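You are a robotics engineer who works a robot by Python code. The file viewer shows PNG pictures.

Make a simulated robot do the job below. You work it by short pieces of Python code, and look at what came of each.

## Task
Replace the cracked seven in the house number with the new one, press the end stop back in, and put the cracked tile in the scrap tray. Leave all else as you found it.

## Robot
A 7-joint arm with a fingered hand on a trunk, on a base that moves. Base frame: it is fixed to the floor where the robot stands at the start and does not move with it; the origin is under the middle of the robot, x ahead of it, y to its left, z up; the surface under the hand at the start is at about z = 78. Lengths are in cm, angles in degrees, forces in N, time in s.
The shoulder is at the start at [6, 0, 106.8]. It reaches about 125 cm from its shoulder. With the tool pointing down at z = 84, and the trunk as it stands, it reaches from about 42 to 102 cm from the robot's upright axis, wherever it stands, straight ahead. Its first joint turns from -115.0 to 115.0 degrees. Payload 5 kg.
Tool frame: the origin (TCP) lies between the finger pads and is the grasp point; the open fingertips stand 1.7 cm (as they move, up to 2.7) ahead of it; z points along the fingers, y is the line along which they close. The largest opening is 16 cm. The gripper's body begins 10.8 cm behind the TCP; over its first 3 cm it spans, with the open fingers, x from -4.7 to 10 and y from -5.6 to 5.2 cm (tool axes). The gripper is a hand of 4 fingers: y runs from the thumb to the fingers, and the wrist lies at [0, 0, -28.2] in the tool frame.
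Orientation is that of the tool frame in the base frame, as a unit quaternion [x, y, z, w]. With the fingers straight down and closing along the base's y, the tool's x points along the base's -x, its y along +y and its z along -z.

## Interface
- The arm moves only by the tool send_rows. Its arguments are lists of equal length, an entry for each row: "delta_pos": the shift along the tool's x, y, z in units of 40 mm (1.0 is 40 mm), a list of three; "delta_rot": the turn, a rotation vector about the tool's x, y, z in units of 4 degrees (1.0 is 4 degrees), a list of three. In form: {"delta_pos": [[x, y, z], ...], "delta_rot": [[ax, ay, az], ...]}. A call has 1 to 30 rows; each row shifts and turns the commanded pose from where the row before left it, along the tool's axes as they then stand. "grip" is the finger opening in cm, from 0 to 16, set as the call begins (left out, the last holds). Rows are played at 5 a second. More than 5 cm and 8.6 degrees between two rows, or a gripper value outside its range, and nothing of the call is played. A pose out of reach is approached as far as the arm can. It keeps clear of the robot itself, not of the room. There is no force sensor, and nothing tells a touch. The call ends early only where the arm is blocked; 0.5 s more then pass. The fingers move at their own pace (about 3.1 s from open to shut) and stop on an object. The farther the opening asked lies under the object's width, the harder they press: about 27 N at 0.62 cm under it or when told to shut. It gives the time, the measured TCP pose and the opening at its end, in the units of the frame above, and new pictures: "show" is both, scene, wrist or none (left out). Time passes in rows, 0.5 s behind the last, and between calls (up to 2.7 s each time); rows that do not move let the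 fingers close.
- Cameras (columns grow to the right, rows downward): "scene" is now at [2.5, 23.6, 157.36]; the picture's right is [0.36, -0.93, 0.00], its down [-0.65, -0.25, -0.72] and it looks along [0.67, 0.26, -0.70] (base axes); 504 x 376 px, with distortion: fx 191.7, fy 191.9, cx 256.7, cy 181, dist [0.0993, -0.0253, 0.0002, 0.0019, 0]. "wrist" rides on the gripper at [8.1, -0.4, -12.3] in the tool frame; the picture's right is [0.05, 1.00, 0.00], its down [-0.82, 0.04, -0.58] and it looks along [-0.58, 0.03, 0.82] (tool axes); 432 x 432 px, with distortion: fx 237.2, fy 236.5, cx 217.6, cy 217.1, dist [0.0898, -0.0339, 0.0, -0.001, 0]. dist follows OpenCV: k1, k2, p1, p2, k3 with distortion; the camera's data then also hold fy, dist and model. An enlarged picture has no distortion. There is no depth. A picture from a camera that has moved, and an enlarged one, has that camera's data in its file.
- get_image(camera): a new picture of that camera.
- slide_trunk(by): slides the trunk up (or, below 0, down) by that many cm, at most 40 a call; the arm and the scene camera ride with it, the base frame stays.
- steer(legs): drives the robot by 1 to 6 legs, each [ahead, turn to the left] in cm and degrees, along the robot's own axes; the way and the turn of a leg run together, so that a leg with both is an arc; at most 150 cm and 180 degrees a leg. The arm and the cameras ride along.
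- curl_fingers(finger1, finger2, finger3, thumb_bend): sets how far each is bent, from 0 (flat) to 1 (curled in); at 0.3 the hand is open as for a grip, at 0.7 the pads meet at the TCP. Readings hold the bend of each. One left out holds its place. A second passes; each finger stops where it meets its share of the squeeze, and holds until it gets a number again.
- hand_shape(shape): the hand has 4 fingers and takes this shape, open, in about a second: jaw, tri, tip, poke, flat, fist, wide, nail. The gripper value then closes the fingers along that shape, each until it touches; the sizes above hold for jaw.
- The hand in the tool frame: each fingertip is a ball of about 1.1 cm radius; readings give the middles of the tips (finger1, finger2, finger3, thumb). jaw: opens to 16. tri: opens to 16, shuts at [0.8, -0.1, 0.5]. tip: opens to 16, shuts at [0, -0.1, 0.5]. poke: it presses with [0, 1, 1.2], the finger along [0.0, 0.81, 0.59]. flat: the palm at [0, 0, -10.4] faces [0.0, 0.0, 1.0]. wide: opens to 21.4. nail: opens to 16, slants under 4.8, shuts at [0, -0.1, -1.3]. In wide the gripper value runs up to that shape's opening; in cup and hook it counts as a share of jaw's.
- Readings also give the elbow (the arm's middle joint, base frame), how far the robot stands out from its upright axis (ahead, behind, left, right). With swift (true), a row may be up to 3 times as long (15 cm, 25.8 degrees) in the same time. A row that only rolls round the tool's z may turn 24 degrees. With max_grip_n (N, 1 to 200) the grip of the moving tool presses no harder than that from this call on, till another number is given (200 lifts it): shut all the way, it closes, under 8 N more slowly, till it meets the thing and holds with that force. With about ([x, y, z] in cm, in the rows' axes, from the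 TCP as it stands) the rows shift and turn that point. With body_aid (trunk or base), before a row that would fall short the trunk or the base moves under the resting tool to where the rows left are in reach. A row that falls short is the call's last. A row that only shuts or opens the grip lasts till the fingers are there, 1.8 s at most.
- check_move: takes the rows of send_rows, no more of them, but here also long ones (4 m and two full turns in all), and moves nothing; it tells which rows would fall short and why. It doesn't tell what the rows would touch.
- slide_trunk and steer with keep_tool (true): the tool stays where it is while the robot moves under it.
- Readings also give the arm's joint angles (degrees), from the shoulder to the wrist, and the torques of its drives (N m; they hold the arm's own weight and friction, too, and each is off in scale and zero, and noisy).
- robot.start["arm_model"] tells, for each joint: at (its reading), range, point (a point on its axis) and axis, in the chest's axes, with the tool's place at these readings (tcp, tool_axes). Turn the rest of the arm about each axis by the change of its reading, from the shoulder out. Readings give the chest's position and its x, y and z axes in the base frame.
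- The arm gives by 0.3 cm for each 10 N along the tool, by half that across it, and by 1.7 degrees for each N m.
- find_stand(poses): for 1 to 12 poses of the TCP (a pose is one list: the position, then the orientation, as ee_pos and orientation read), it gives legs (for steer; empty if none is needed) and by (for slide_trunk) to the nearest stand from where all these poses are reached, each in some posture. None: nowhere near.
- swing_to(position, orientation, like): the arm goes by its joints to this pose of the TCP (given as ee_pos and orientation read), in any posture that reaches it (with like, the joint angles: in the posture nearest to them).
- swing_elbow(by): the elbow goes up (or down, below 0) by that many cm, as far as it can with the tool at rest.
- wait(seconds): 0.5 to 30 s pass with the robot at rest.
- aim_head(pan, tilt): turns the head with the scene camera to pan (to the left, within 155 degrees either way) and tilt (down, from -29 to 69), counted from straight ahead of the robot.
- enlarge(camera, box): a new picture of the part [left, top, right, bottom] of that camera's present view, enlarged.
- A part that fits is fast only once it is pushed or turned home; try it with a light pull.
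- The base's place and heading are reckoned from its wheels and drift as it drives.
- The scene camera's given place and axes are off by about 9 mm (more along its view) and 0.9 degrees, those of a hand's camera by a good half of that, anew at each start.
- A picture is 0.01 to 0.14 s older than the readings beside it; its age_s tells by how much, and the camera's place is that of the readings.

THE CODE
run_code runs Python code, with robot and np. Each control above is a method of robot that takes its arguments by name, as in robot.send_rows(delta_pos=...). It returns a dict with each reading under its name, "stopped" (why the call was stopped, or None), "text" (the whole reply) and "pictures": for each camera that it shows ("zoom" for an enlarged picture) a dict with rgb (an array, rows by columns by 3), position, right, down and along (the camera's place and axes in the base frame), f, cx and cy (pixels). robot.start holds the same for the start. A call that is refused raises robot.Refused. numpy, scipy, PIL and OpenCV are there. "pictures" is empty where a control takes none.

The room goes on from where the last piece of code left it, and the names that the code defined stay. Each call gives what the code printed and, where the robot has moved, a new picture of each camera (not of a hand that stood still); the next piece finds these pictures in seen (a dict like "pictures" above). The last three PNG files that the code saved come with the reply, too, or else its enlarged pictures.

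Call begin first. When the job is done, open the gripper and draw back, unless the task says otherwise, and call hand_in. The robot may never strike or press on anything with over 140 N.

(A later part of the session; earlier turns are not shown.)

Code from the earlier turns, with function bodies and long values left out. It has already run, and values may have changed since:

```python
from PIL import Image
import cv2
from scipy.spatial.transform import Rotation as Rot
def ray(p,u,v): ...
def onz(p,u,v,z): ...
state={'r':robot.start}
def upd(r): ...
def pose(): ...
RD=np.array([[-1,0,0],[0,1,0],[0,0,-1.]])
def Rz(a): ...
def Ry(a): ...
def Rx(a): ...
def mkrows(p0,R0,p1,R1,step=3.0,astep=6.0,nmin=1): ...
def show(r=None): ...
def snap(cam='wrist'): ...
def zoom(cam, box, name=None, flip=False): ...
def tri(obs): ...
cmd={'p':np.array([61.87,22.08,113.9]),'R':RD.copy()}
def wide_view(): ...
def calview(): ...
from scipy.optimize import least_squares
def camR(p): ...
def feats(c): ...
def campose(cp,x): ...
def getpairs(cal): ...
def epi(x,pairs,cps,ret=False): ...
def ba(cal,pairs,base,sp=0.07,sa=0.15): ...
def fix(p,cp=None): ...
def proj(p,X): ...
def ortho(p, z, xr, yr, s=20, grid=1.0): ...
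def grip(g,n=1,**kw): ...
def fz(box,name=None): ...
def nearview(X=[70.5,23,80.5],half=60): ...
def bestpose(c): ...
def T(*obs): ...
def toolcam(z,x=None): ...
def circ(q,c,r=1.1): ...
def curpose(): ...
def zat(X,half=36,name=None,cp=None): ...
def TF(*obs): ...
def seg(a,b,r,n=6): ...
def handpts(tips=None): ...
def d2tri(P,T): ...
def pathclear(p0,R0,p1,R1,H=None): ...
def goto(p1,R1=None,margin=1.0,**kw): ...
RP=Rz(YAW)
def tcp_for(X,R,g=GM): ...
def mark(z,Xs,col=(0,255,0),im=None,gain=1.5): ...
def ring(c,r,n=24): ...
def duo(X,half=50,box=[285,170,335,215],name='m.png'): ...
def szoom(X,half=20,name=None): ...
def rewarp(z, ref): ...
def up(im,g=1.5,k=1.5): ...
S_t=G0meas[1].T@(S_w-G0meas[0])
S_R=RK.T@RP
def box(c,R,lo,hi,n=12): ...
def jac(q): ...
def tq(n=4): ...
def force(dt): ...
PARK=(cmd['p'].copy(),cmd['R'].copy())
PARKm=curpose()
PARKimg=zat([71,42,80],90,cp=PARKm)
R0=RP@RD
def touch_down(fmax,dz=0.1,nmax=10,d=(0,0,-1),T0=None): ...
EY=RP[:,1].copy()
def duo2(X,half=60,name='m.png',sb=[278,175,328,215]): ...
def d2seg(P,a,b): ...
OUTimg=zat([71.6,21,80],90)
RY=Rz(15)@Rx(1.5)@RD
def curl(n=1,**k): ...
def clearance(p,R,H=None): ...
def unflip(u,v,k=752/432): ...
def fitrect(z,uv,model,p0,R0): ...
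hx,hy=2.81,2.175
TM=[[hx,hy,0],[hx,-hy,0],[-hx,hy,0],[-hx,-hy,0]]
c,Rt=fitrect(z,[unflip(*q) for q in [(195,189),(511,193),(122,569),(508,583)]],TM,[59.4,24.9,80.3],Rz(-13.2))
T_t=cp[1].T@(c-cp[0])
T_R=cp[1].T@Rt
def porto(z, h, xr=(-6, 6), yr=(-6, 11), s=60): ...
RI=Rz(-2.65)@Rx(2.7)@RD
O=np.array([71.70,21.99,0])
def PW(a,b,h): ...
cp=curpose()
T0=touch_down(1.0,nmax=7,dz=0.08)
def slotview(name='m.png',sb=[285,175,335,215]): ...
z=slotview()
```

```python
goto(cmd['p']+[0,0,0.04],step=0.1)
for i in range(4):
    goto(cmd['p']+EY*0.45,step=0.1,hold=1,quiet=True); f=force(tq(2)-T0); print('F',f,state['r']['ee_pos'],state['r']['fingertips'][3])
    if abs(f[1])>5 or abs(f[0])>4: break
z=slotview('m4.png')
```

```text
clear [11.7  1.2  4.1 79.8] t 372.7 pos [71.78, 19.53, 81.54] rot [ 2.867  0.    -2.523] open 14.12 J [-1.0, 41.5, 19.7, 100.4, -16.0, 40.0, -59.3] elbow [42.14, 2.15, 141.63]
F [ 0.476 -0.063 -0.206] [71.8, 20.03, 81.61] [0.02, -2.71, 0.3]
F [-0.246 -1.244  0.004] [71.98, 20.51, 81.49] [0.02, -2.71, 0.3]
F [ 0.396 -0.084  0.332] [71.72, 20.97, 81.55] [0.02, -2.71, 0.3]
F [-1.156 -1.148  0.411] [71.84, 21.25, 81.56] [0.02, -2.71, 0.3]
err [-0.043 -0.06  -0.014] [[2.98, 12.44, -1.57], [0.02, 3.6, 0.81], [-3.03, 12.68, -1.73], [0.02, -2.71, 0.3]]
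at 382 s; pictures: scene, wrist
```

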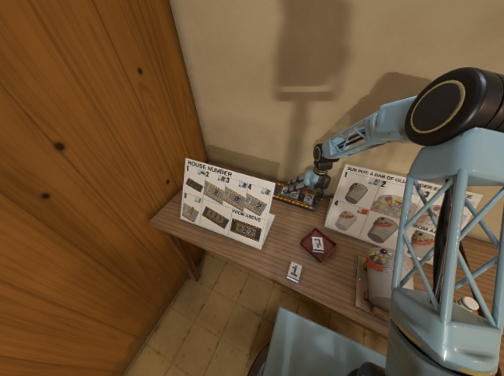

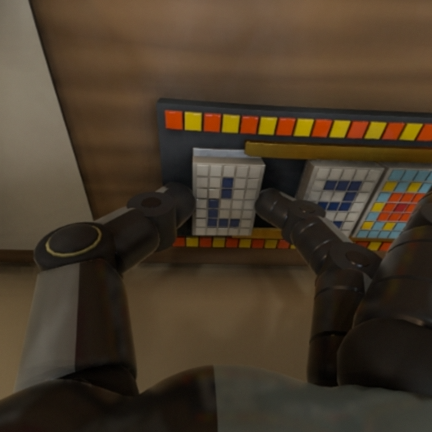

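View /workdir/runs/start0/m4.png

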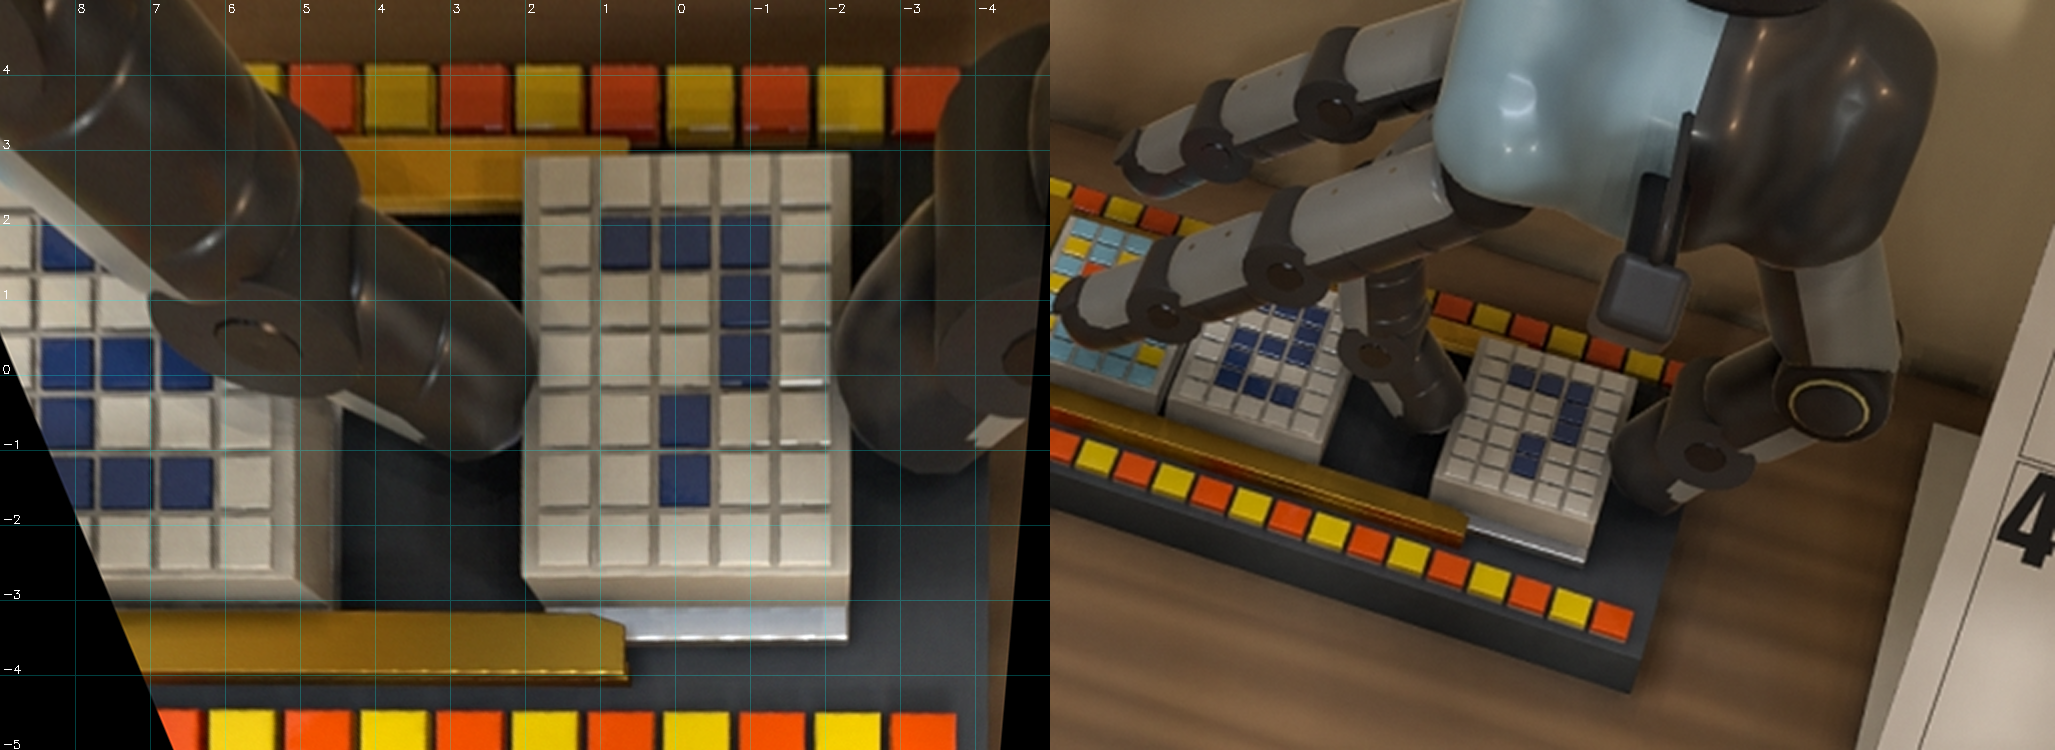

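```python
curl(thumb_bend=0.585)
curl(finger2=0.565)
goto(cmd['p']+[0,-0.05,2.2],step=0.4)
goto([70,21.5,87],step=1.5,hold=1)
def slotview(name='m.png',sb=[285,175,335,215]):
    cp=curpose(); z=zat(PW(0,2.0,80.5),100,cp=cp); s=zoom('scene',sb)
    Image.fromarray(np.hstack([porto(z,80.95,(-5,5),(-5,9),65),cv2.resize(s['rgb'],(871,650),interpolation=cv2.INTER_CUBIC)])).save(name)
    print('err',cp[0]-cmd['p'],state['r']['fingertips']); return z
z=slotview('m.png')
goto([58,19.5,88],RD,step=2,astep=3)
RY=Rz(15)@RD
goto([49.5,14.2,86],RY,step=2,astep=4,hold=2)
curl(finger2=0.565,thumb_bend=0.565)
C1=zat([48.9,14,79.6],70)
Image.fromarray(ortho(C1,79.65,(43,55),(8,20),65)).save('m2.png')
```

```text
[[2.98, 12.44, -1.57], [0.02, 3.6, 0.81], [-3.03, 12.68, -1.73], [0.03, -3.64, 0.42]] [0.0, 0.57, 0.0, 0.58]
[[2.98, 12.44, -1.57], [0.05, 3.84, 0.67], [-3.03, 12.68, -1.73], [0.03, -3.64, 0.42]] [0.0, 0.56, 0.0, 0.58]
clear [11.5  3.   4.  79.8] t 387.8 pos [72.02, 21.3, 83.78] rot [ 2.867 -0.115 -2.523] open 15.02 J [-2.2, 40.2, 20.3, 99.0, -15.4, 42.5, -58.3] elbow [41.26, 2.7, 142.33]
clear [12.1  2.5  4.1 82.1] t 388.9 pos [70.08, 21.37, 86.98] rot [ 2.752 -0.115 -2.637] open 15.02 J [-1.5, 36.3, 21.3, 101.5, -14.4, 43.9, -58.2] elbow [38.91, 2.31, 144.44]
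err [ 0.015 -0.146 -0.005] [[2.98, 12.44, -1.57], [0.05, 3.84, 0.67], [-3.03, 12.68, -1.73], [0.03, -3.64, 0.42]]
Traceback (most recent call last):
  File "code60", line 11, in <module>
    goto([58,19.5,88],RD,step=2,astep=3)
    ~~~~^^^^^^^^^^^^^^^^^^^^^^^^^^^^^^^^
  File "code18", line 31, in goto
    if c[:3].min()<margin: raise Exception('clearance card1,card2,wall,lowest %s'%c)
                           ^^^^^^^^^^^^^^^^^^^^^^^^^^^^^^^^^^^^^^^^^^^^^^^^^^^^^^^^^
Exception: clearance card1,card2,wall,lowest [ 5.353  0.98   6.444 85.168]
at 389 s; pictures: scene, wrist, m.png
```

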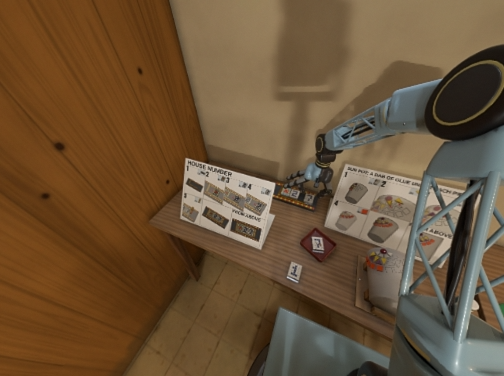

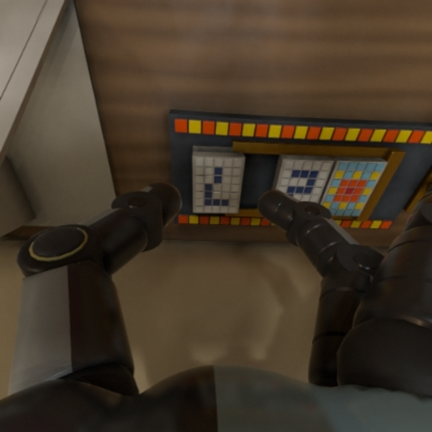

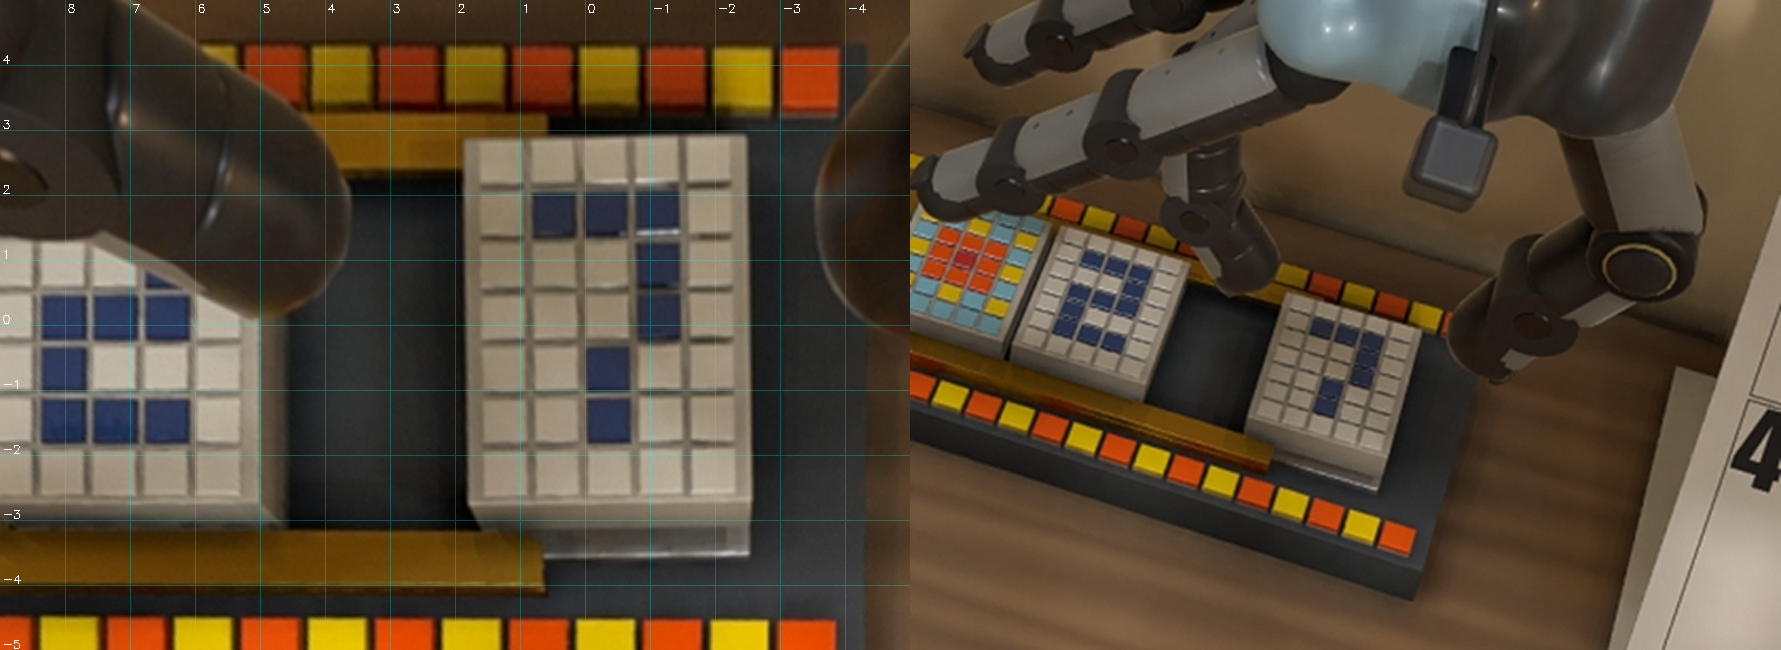

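```python
goto([61,22.3,87],RD,step=2,astep=3)
goto([54,19,87],RD,step=2,astep=3)
RY=Rz(15)@RD
goto([49.5,14.2,86],RY,step=2,astep=4,hold=2)
curl(finger2=0.565,thumb_bend=0.565)
C1=zat([48.9,14,79.6],70)
Image.fromarray(ortho(C1,79.65,(43,55),(8,20),65)).save('m2.png')
```

```text
clear [ 3.6  1.8  6.3 85.1] t 390.4 pos [61.04, 22.18, 86.94] rot [0.115 0.229 0.344] open 15.02 J [-4.6, 29.8, 21.3, 113.5, -16.1, 39.6, -54.4] elbow [34.22, 4.02, 148.27]
clear [ 3.5  4.9 15.2 85.2] t 391.7 pos [54.29, 18.95, 86.98] rot [0.115 0.115 0.229] open 15.02 J [-2.3, 23.6, 22.2, 124.5, -15.0, 34.5, -55.0] elbow [29.77, 2.55, 150.97]
clear [ 5.6  7.9 22.  84.2] t 393.2 pos [49.36, 14.07, 86.15] rot [ 0.345  0.115 15.288] open 15.02 J [5.3, 20.2, 25.9, 133.2, -17.3, 29.5, -70.8] elbow [27.09, -0.18, 152.34]
[[2.98, 12.44, -1.57], [0.05, 3.84, 0.67], [-3.03, 12.68, -1.73], [0.01, -4.03, 0.42]] [0.0, 0.56, 0.0, 0.56]
at 395 s; pictures: scene, wrist, m2.png
```

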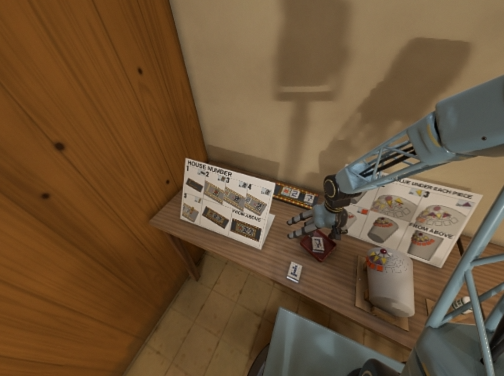

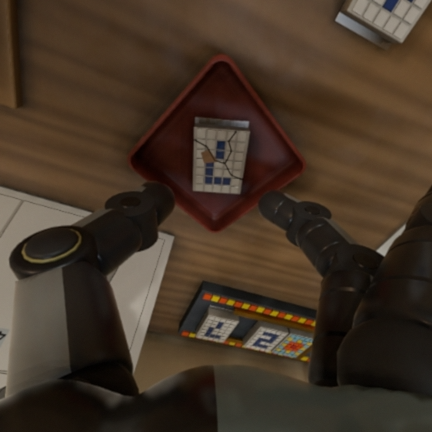

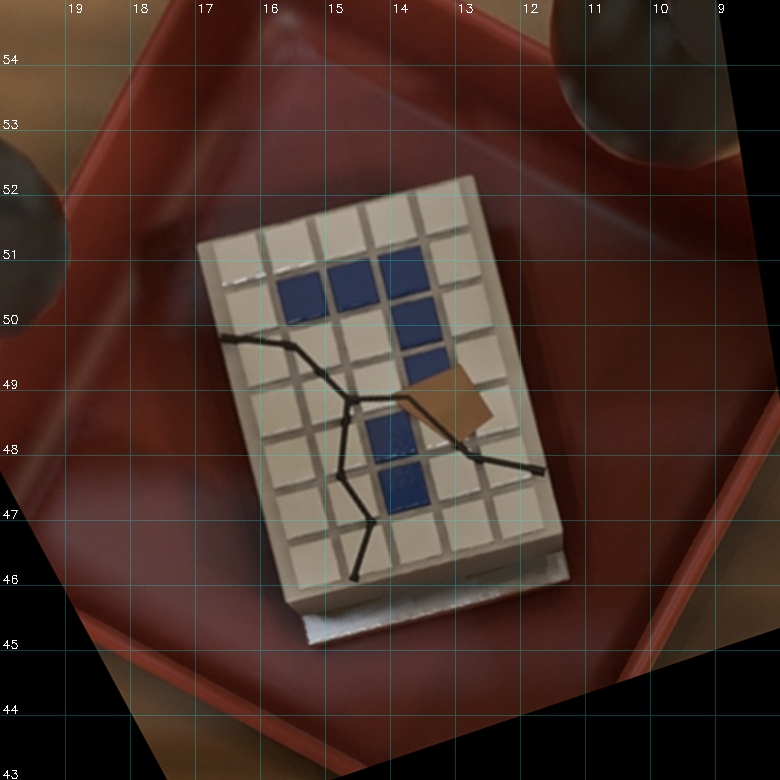

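```python
grip(5.1,n=3)
RY=Rz(14)@RD
goto([49.05,14.1,82],RY,step=0.8)
goto([49.05,14.1,80.6],RY,step=0.3,hold=1)
T0=touch_down(1.3,nmax=6)
goto(cmd['p']+[0,0,0.14],step=0.1,hold=1); TRAYcmd=(cmd['p'].copy(),cmd['R'].copy())
r=grip(3.7,n=6,max_grip_n=10); print('F',force(tq(2)-T0))
goto(cmd['p']+[0,0,1.0],step=0.2)
goto(cmd['p']+[0,0,3.0],step=0.6,hold=1)
z=duo([48.9,14,82],100,[295,215,345,265])
```

```text
open 5.19 tips [[3.06, 11.69, -0.83], [-0.01, 3.64, 0.61], [-2.93, 12.39, -1.45], [-0.01, -3.75, 0.36]] bend [0.07, 0.57, 0.02, 0.57]
clear [ 8.6  8.3 25.8 80.3] t 398.1 pos [48.95, 13.98, 82.04] rot [ 0.115  0.115 14.25 ] open 5.19 J [1.6, 24.5, 22.0, 134.3, -21.4, 24.4, -66.0] elbow [30.46, 0.85, 150.35]
clear [ 8.3  7.9 26.2 78.9] t 399.5 pos [49.08, 13.97, 80.68] rot [ 0.115  0.115 14.25 ] open 5.19 J [0.3, 26.1, 20.5, 134.3, -22.8, 22.7, -64.7] elbow [31.63, 1.49, 149.85]
[49.05 14.1  80.5 ] err [-0.084 -0.069  0.114] F [ 0.151  0.177 -0.807]
[49.05 14.1  80.4 ] err [-0.086 -0.149  0.034] F [ 0.202  0.043 -0.154]
[49.05 14.1  80.3 ] err [-0.083 -0.079 -0.022] F [0.222 0.05  0.345]
[49.05 14.1  80.2 ] err [-0.083 -0.079  0.063] F [ 0.003 -0.051 -0.304]
[49.05 14.1  80.1 ] err [-0.082 -0.143  0.132] F [0.461 0.261 0.683]
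[49.05 14.1  80.  ] err [-0.076 -0.13   0.189] F [-0.41   0.504  5.571]
clear [ 8.1  7.8 26.2 78.3] t 410.9 pos [48.94, 13.99, 80.22] rot [ 0.23   0.115 14.136] open 5.06 J [0.0, 26.5, 20.1, 134.4, -23.2, 22.1, -64.4] elbow [32.08, 1.35, 149.62]
open 3.99 tips [[3.02, 10.22, 0.29], [-0.02, 2.85, 0.57], [-3.04, 10.19, 0.12], [0.0, -3.22, 0.39]] bend [0.21, 0.61, 0.21, 0.6]
F [ 0.406 -1.125  2.108]
clear [10.4  8.  26.2 78.5] t 415.0 pos [49.06, 14.1, 81.19] rot [ 0.23   0.115 14.25 ] open 3.99 J [0.8, 25.5, 21.2, 134.3, -22.4, 23.4, -65.2] elbow [31.33, 1.44, 149.83]
clear [10.6  8.2 26.2 79.6] t 416.4 pos [49.06, 13.99, 84.03] rot [ 0.115 -0.115 14.136] open 3.99 J [3.7, 22.2, 24.2, 133.9, -19.3, 27.0, -68.0] elbow [28.51, 0.17, 151.33]
pose err [ 0.056 -0.094 -0.085] [ 0.11  -0.03   0.131] tq [0.32, -18.86, 1.73, -9.52, -0.35, 0.13, -0.26]
at 416 s; pictures: scene, wrist, m.png
```

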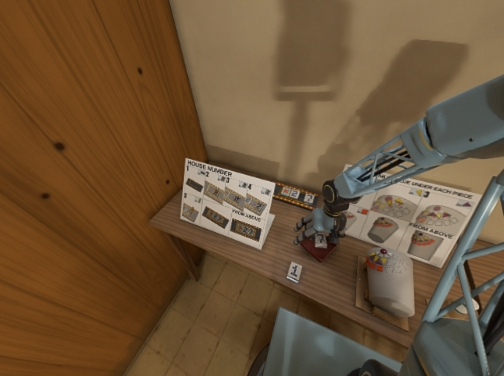

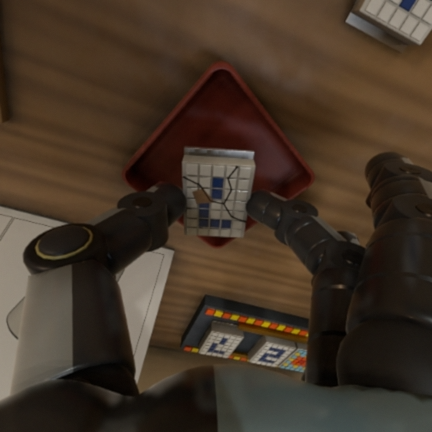

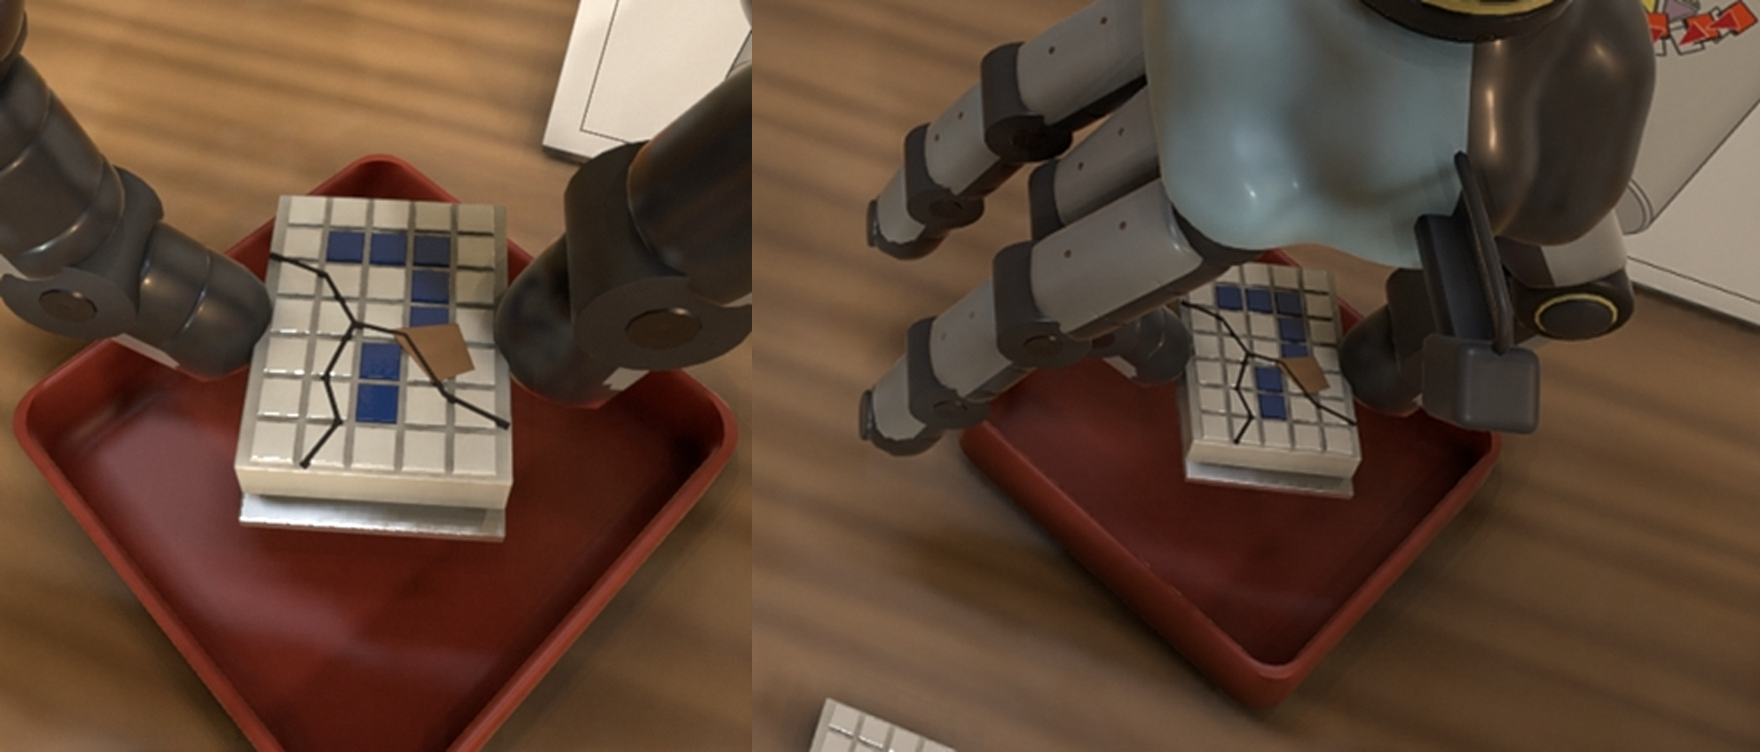

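```python
RB2=Rz(-10)@RD
goto([55,19,85.5],RD,step=1.5,astep=4)
goto([60.5,23,84],RB2,step=1.5,astep=4)
goto([60.5,23,80.3],RB2,step=0.5,hold=1)
T0=touch_down(1.3,nmax=6)
goto(cmd['p']+[0,0,0.1],step=0.1); A2cmd=(cmd['p'].copy(),cmd['R'].copy())
grip(5.2,n=5)
goto(cmd['p']+[0,0,2.5],step=0.5)
goto([61,22.5,87],R0,step=1.5,astep=3,hold=1)
z=duo([60.5,23,79.5],70,[270,190,330,245])
```

```text
clear [ 7.5  6.5 20.8 82.5] t 418.0 pos [55.03, 18.98, 85.34] rot [0.115 0.    0.229] open 3.99 J [-3.1, 25.8, 21.0, 123.9, -16.3, 32.9, -54.2] elbow [31.31, 2.95, 149.92]
clear [ 4.8  5.2 14.6 82.3] t 419.7 pos [60.51, 22.9, 83.99] rot [ 0.     0.23  -9.756] open 3.99 J [-8.5, 31.9, 17.5, 114.2, -15.3, 36.1, -44.2] elbow [35.46, 5.8, 147.05]
clear [ 1.9  4.  14.6 78.6] t 421.8 pos [60.5, 23.06, 80.36] rot [ 0.     0.23  -9.756] open 3.99 J [-9.8, 35.1, 16.1, 114.7, -16.8, 32.5, -42.8] elbow [37.34, 6.45, 145.31]
[60.5 23.  80.2] err [ 0.017 -0.095  0.037] F [-0.049  0.224 -0.328]
[60.5 23.  80.1] err [-0.052  0.046  0.045] F [ 0.22  -0.007 -0.32 ]
[60.5 23.  80. ] err [ 0.017  0.041 -0.003] F [-0.008  0.153 -0.357]
[60.5 23.  79.9] err [-0.099 -0.024  0.168] F [ 0.093  0.101 -0.333]
[60.5 23.  79.8] err [-0.092 -0.007  0.078] F [0.328 0.273 0.202]
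[60.5 23.  79.7] err [-0.088 -0.048  0.167] F [-0.421  1.033  2.461]
clear [ 1.9  3.8 14.6 78. ] t 432.8 pos [60.39, 22.96, 79.89] rot [ 0.23   0.23  -9.756] open 3.94 J [-9.8, 35.5, 16.0, 114.8, -17.0, 31.9, -42.7] elbow [37.73, 6.87, 145.28]
open 5.33 tips [[3.02, 12.48, -1.54], [0.04, 3.69, 0.58], [-3.03, 12.45, -1.51], [0.02, -3.91, 0.29]] bend [0.01, 0.57, 0.03, 0.57]
clear [ 2.4  3.6 14.4 78.2] t 436.2 pos [60.4, 22.93, 82.45] rot [ 0.23   0.115 -9.87 ] open 5.27 J [-9.0, 33.3, 17.0, 114.6, -16.1, 34.4, -43.6] elbow [36.3, 5.9, 146.5]
clear [ 3.7  4.4 14.4 80.9] t 437.4 pos [60.86, 22.37, 87.05] rot [ 0.229  0.    -2.521] open 5.27 J [-5.4, 29.5, 20.7, 113.7, -15.6, 39.4, -51.7] elbow [33.81, 4.15, 148.18]
pose err [-0.127 -0.156  0.088] [0.165 0.002 0.114] tq [0.68, -25.88, 2.86, -12.89, -0.14, 0.0, -0.28]
at 437 s; pictures: scene, wrist, m.png
```

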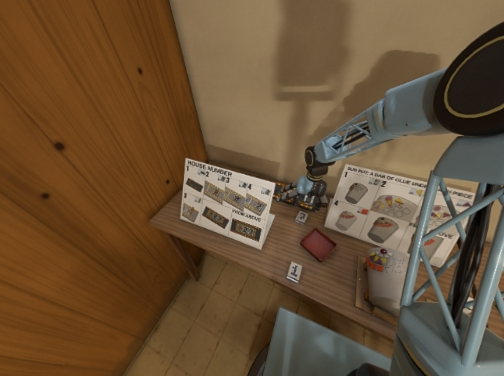

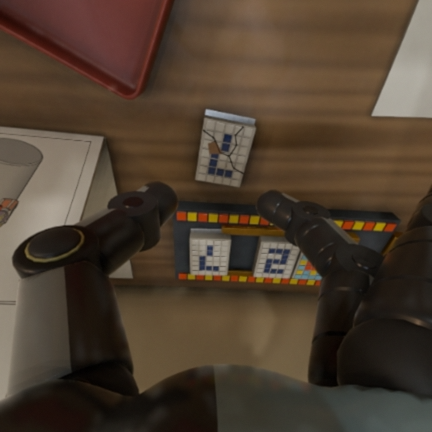

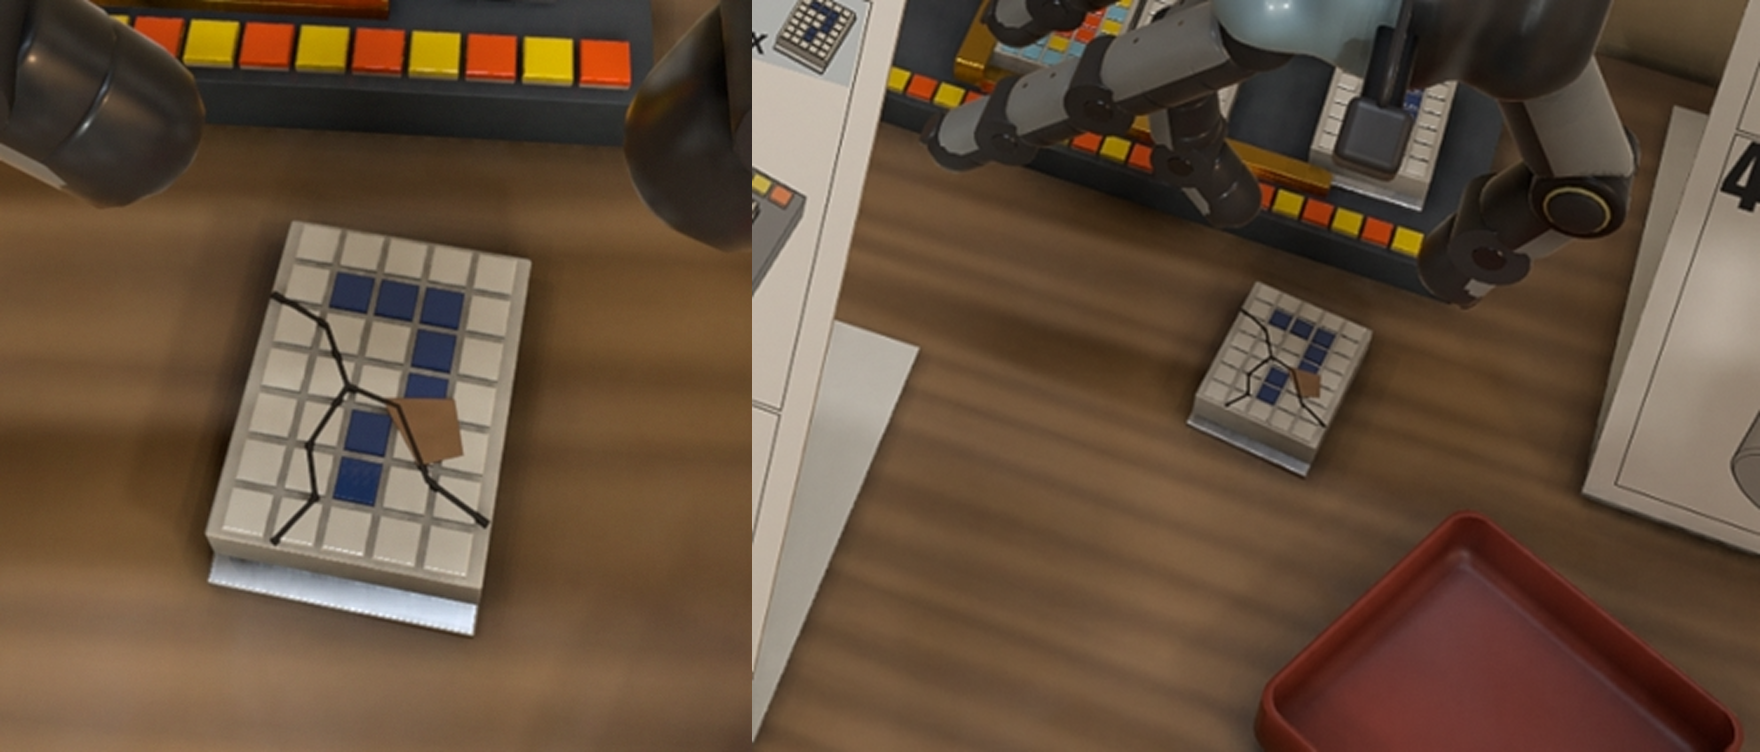

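```python
goto([70,23,87],R0,step=2)
curl(finger1=0,finger2=0,finger3=0,thumb_bend=0.565,n=2); r=curl(finger2=0,n=1)
TH=np.array(r['fingertips'][3]); RT=RP@Rx(2)@RD
goto(tcp_for(PW(0.17,-4.15,83.5),RT,TH),RT,step=1.5)
goto(tcp_for(PW(0.17,-4.15,81.22),RT,TH),RT,step=0.4,hold=1)
T0=tq(3)
def push(n,d=0.5,fmax=2.5):
    for i in range(n):
        goto(cmd['p']+EY*d,step=0.1,hold=1,quiet=True); f=force(tq(2)-T0); 
        p,R=curpose(); th=RP.T@(p+R@state['r']['fingertips'][3]-O); print('F',f,'thumb',th)
        if abs(f[1])>fmax: break
push(5)
z=slotview()
```

```text
clear [ 4.   2.9  5.8 85.3] t 438.8 pos [70.06, 22.94, 86.92] rot [ 0.229  0.115 -2.635] open 5.27 J [-5.0, 37.1, 20.0, 99.6, -16.3, 46.3, -54.8] elbow [39.18, 4.51, 144.23]
[[3.02, 12.48, -1.54], [-0.06, 9.59, -0.11], [-2.99, 12.35, -1.41], [0.06, -3.9, 0.41]] [0.0, 0.27, 0.03, 0.56]
[[3.02, 12.48, -1.54], [0.03, 11.01, -0.62], [-2.99, 12.35, -1.41], [-0.03, -3.62, 0.2]] [0.0, 0.15, 0.03, 0.56]
clear [11.6  3.4  4.  82.2] t 445.8 pos [71.78, 21.48, 83.78] rot [ 1.833  0.115 -2.635] open 14.92 J [-2.8, 40.2, 20.0, 99.0, -16.3, 43.1, -57.2] elbow [41.24, 3.13, 142.42]
clear [11.3  3.3  4.  79.9] t 447.5 pos [71.81, 21.54, 81.67] rot [ 1.833  0.    -2.635] open 14.79 J [-3.4, 42.0, 19.4, 99.1, -17.0, 41.2, -56.6] elbow [42.17, 3.6, 141.23]
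F [-0.039  0.149 -0.563] thumb [ 0.024 -3.402 81.46 ]
F [ 0.146 -0.151 -0.551] thumb [ 0.051 -2.932 81.521]
F [ 0.011  0.009 -0.428] thumb [ 0.141 -2.446 81.529]
F [ 0.204 -0.06  -0.709] thumb [-0.003 -1.942 81.413]
F [-0.077  0.036 -0.361] thumb [ 0.042 -1.532 81.44 ]
err [-0.066 -0.026  0.139] [[3.02, 12.48, -1.54], [-0.02, 12.65, -1.62], [-2.99, 12.35, -1.41], [0.04, -3.47, 0.13]]
at 462 s; pictures: scene, wrist, m.png
```

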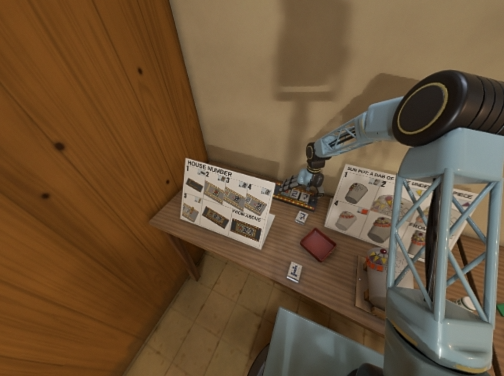

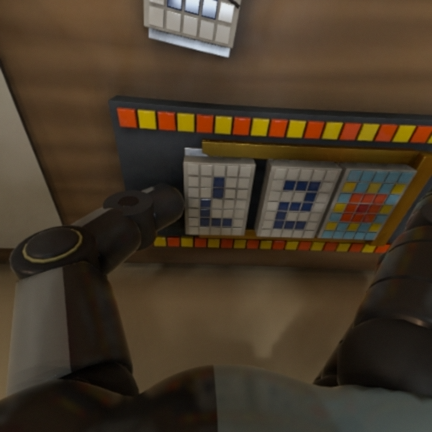

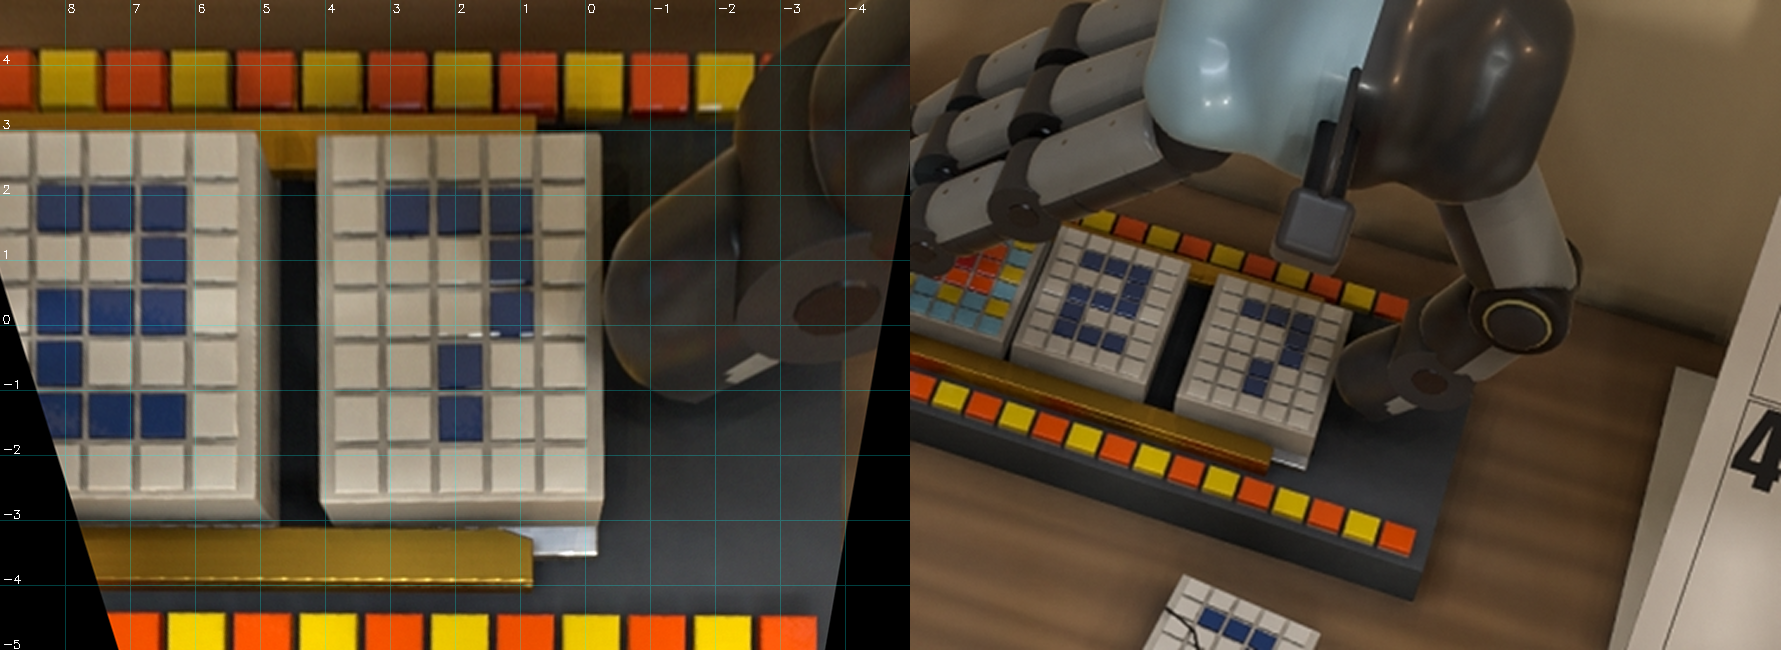

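```python
goto(cmd['p']+[0.08,-0.02,-0.22],step=0.1,hold=1)
push(2,0.35,2.0); push(6,0.15,1.8)
z=slotview()
```

```text
clear [11.3  5.8  3.8 79.8] t 463.0 pos [72.03, 23.94, 81.32] rot [ 1.833  0.115 -2.635] open 14.65 J [-5.4, 43.0, 19.2, 97.3, -17.0, 41.9, -55.0] elbow [42.81, 4.85, 140.61]
F [-0.115 -0.176 -0.584] thumb [ 0.143 -1.079 81.383]
F [-0.015  0.135 -1.413] thumb [ 0.215 -0.573 81.332]
F [ 0.092 -0.461 -0.832] thumb [ 0.213 -0.53  81.451]
F [ 0.152 -0.286 -1.203] thumb [ 0.139 -0.491 81.154]
F [ 0.006 -0.218 -1.451] thumb [ 0.28  -0.338 81.324]
F [ 0.02  -0.885 -1.182] thumb [ 0.196 -0.138 81.334]
F [-0.019 -1.632 -0.756] thumb [-0.022  0.029 81.453]
F [-0.198 -3.543  0.137] thumb [ 0.14   0.07  81.387]
err [-0.111 -0.081  0.17 ] [[3.02, 12.48, -1.54], [-0.02, 12.65, -1.62], [-2.99, 12.35, -1.41], [-0.02, -3.39, 0.0]]
at 480 s; pictures: scene, wrist, m.png
```

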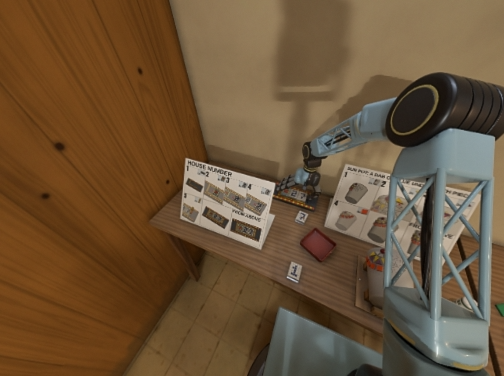

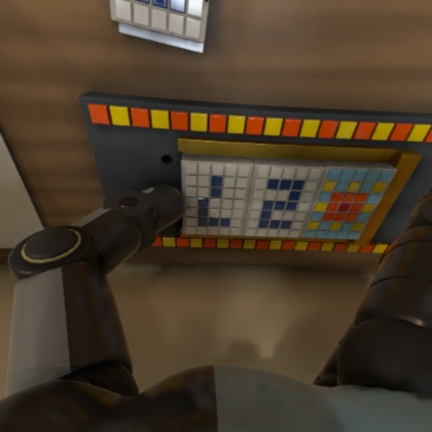

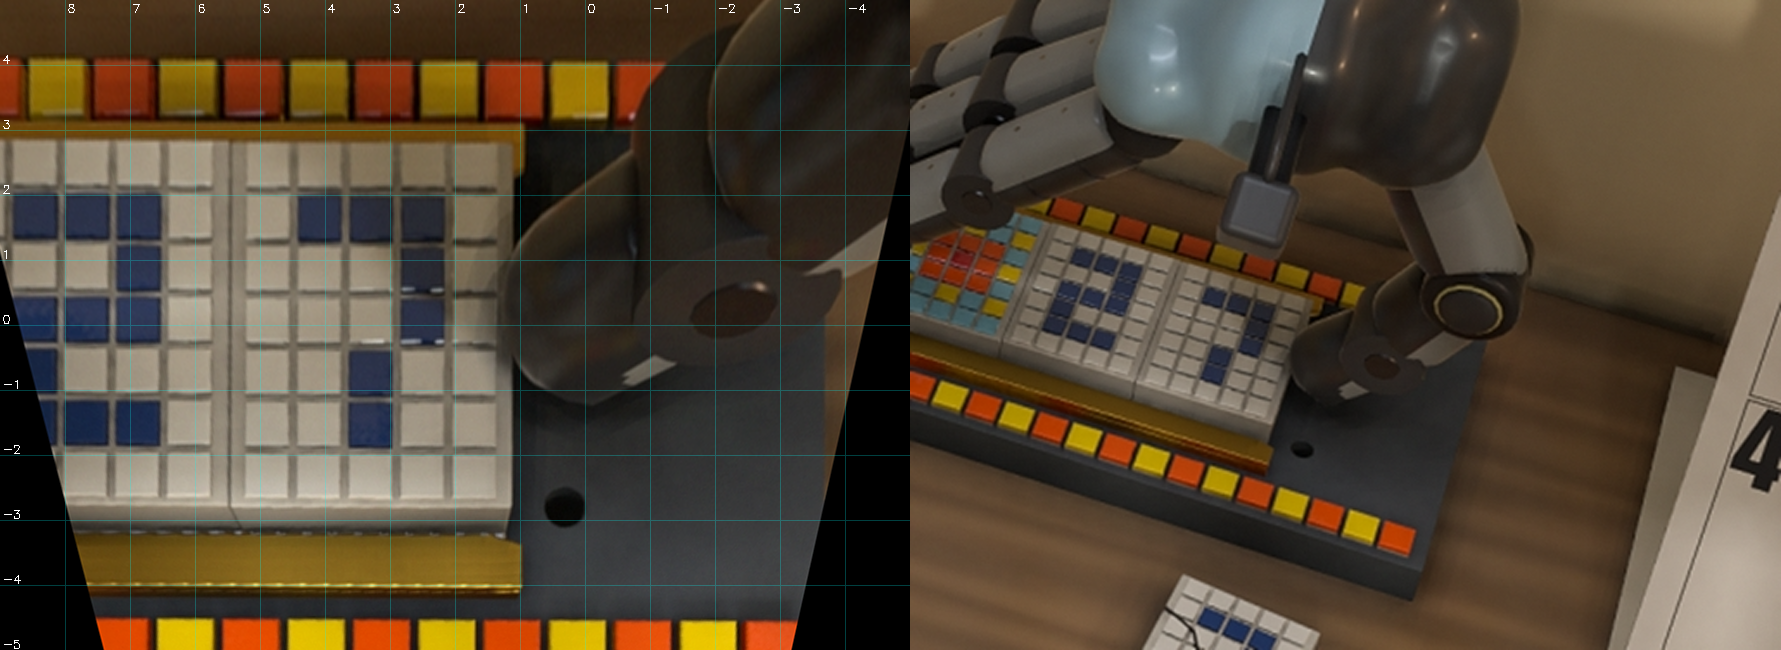

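```python
goto(cmd['p']-EY*0.5,step=0.2)
goto(cmd['p']+[0,0,2.5],step=0.6)
goto([71.8,27,88],R0,step=1.5,hold=2)
HOLE1=zat(PW(0,0,79.6),60)
r=upd(robot.hand_shape(shape='tip')); grip(3.2,n=10,max_grip_n=22); print(upd(robot.wait(seconds=1))['fingertips'])
goto(PARK[0]-PARK[1][:,2]*5,PARK[1],step=2,astep=3)
goto(PARK[0]-PARK[1][:,2]*2.2,PARK[1],step=0.7,hold=2)
cp=curpose(); z=zat([71.5,42,80.5],60,cp=cp); print(cp[0]-cmd['p'])
Sc=PARKm[0]+PARKm[1]@S_t; SR=PARKm[1]@S_R
im=mark(z,box(Sc,SR,[-3.05,-.675,0],[3.05,.675,1.2])); im=mark(z,Sc+ring([0,0,2.95],0.75)@SR.T,(255,0,0),im)
Image.fromarray(np.hstack([up(im,1,1.6),porto(HOLE1,79.6,(-5,5),(-5,5),69.1)[:691]])).save('m.png')
```

```text
clear [11.3  6.9  3.7 79.9] t 481.1 pos [72.07, 25.05, 81.49] rot [ 1.833  0.    -2.52 ] open 14.52 J [-6.3, 43.1, 19.3, 96.7, -17.0, 42.4, -54.2] elbow [42.82, 5.4, 140.31]
clear [11.4  6.9  3.8 80.1] t 482.6 pos [72.04, 24.98, 84.0] rot [ 1.833  0.    -2.52 ] open 14.75 J [-5.8, 41.3, 19.9, 96.5, -16.3, 44.3, -54.7] elbow [41.58, 4.95, 141.66]
clear [10.6  7.1  3.8 82.5] t 484.1 pos [71.75, 26.89, 88.26] rot [ 0.    -0.115 -2.635] open 14.74 J [-8.2, 38.9, 20.0, 94.2, -16.3, 49.7, -52.7] elbow [39.93, 6.71, 143.0]
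open 3.37 tips [[2.99, 12.38, -1.5], [0.01, 2.59, 0.6], [-3.0, 12.54, -1.6], [0.01, -2.85, 0.43]] bend [0.02, 0.62, 0.01, 0.61]
[[2.99, 12.38, -1.5], [0.01, 2.59, 0.6], [-3.0, 12.54, -1.6], [0.01, -2.85, 0.43]]
clear [ 7.1  9.1  3.8 84.7] t 492.5 pos [72.31, 40.97, 87.29] rot [10.439 -0.115 -2.868] open 3.37 J [-12.2, 44.8, 24.8, 86.8, -11.4, 46.1, -50.1] elbow [42.84, 9.97, 139.44]
clear [ 6.9 20.1  3.8 82. ] t 493.8 pos [72.13, 41.42, 84.35] rot [10.439 -0.115 -2.753] open 3.37 J [-13.0, 46.8, 24.2, 87.2, -12.1, 43.8, -49.7] elbow [43.56, 10.16, 138.03]
[0.007 0.022 0.113]
at 494 s; pictures: scene, wrist, m.png
```

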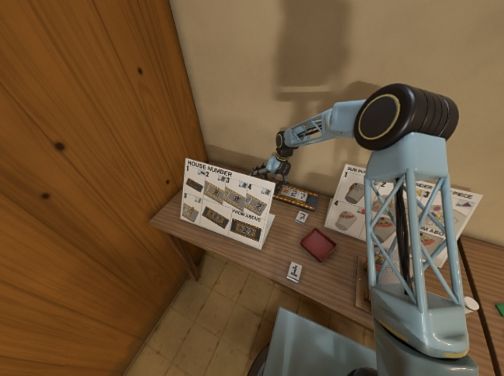

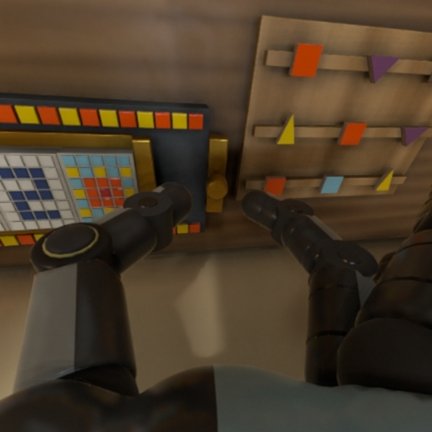

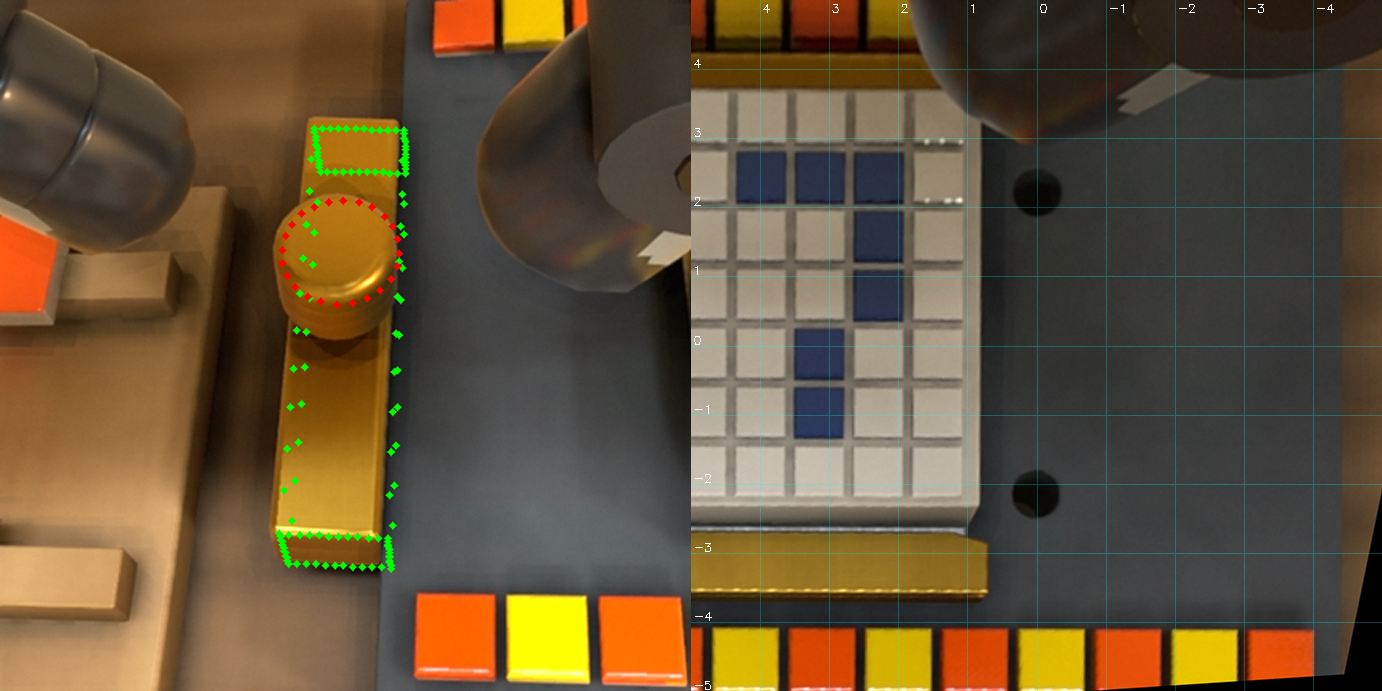

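```python
goto(PARK[0]+[0,0.05,0.05],PARK[1],step=0.4,hold=2)
cp=curpose(); print(cp[0]-PARKm[0])
now=zoom('wrist',[172,140,262,230])
Image.fromarray(np.hstack([up(rewarp(PARKimg,now)),up(now['rgb'])])).save('m.png')
```

```text
clear [ 6.8 20.2  3.8 79.9] t 495.5 pos [72.17, 41.97, 82.18] rot [10.439 -0.115 -2.753] open 3.37 J [-13.7, 48.4, 23.6, 87.1, -12.6, 42.1, -49.3] elbow [44.38, 10.94, 136.89]
[0.026 0.128 0.092]
at 496 s; pictures: scene, wrist, m.png
```

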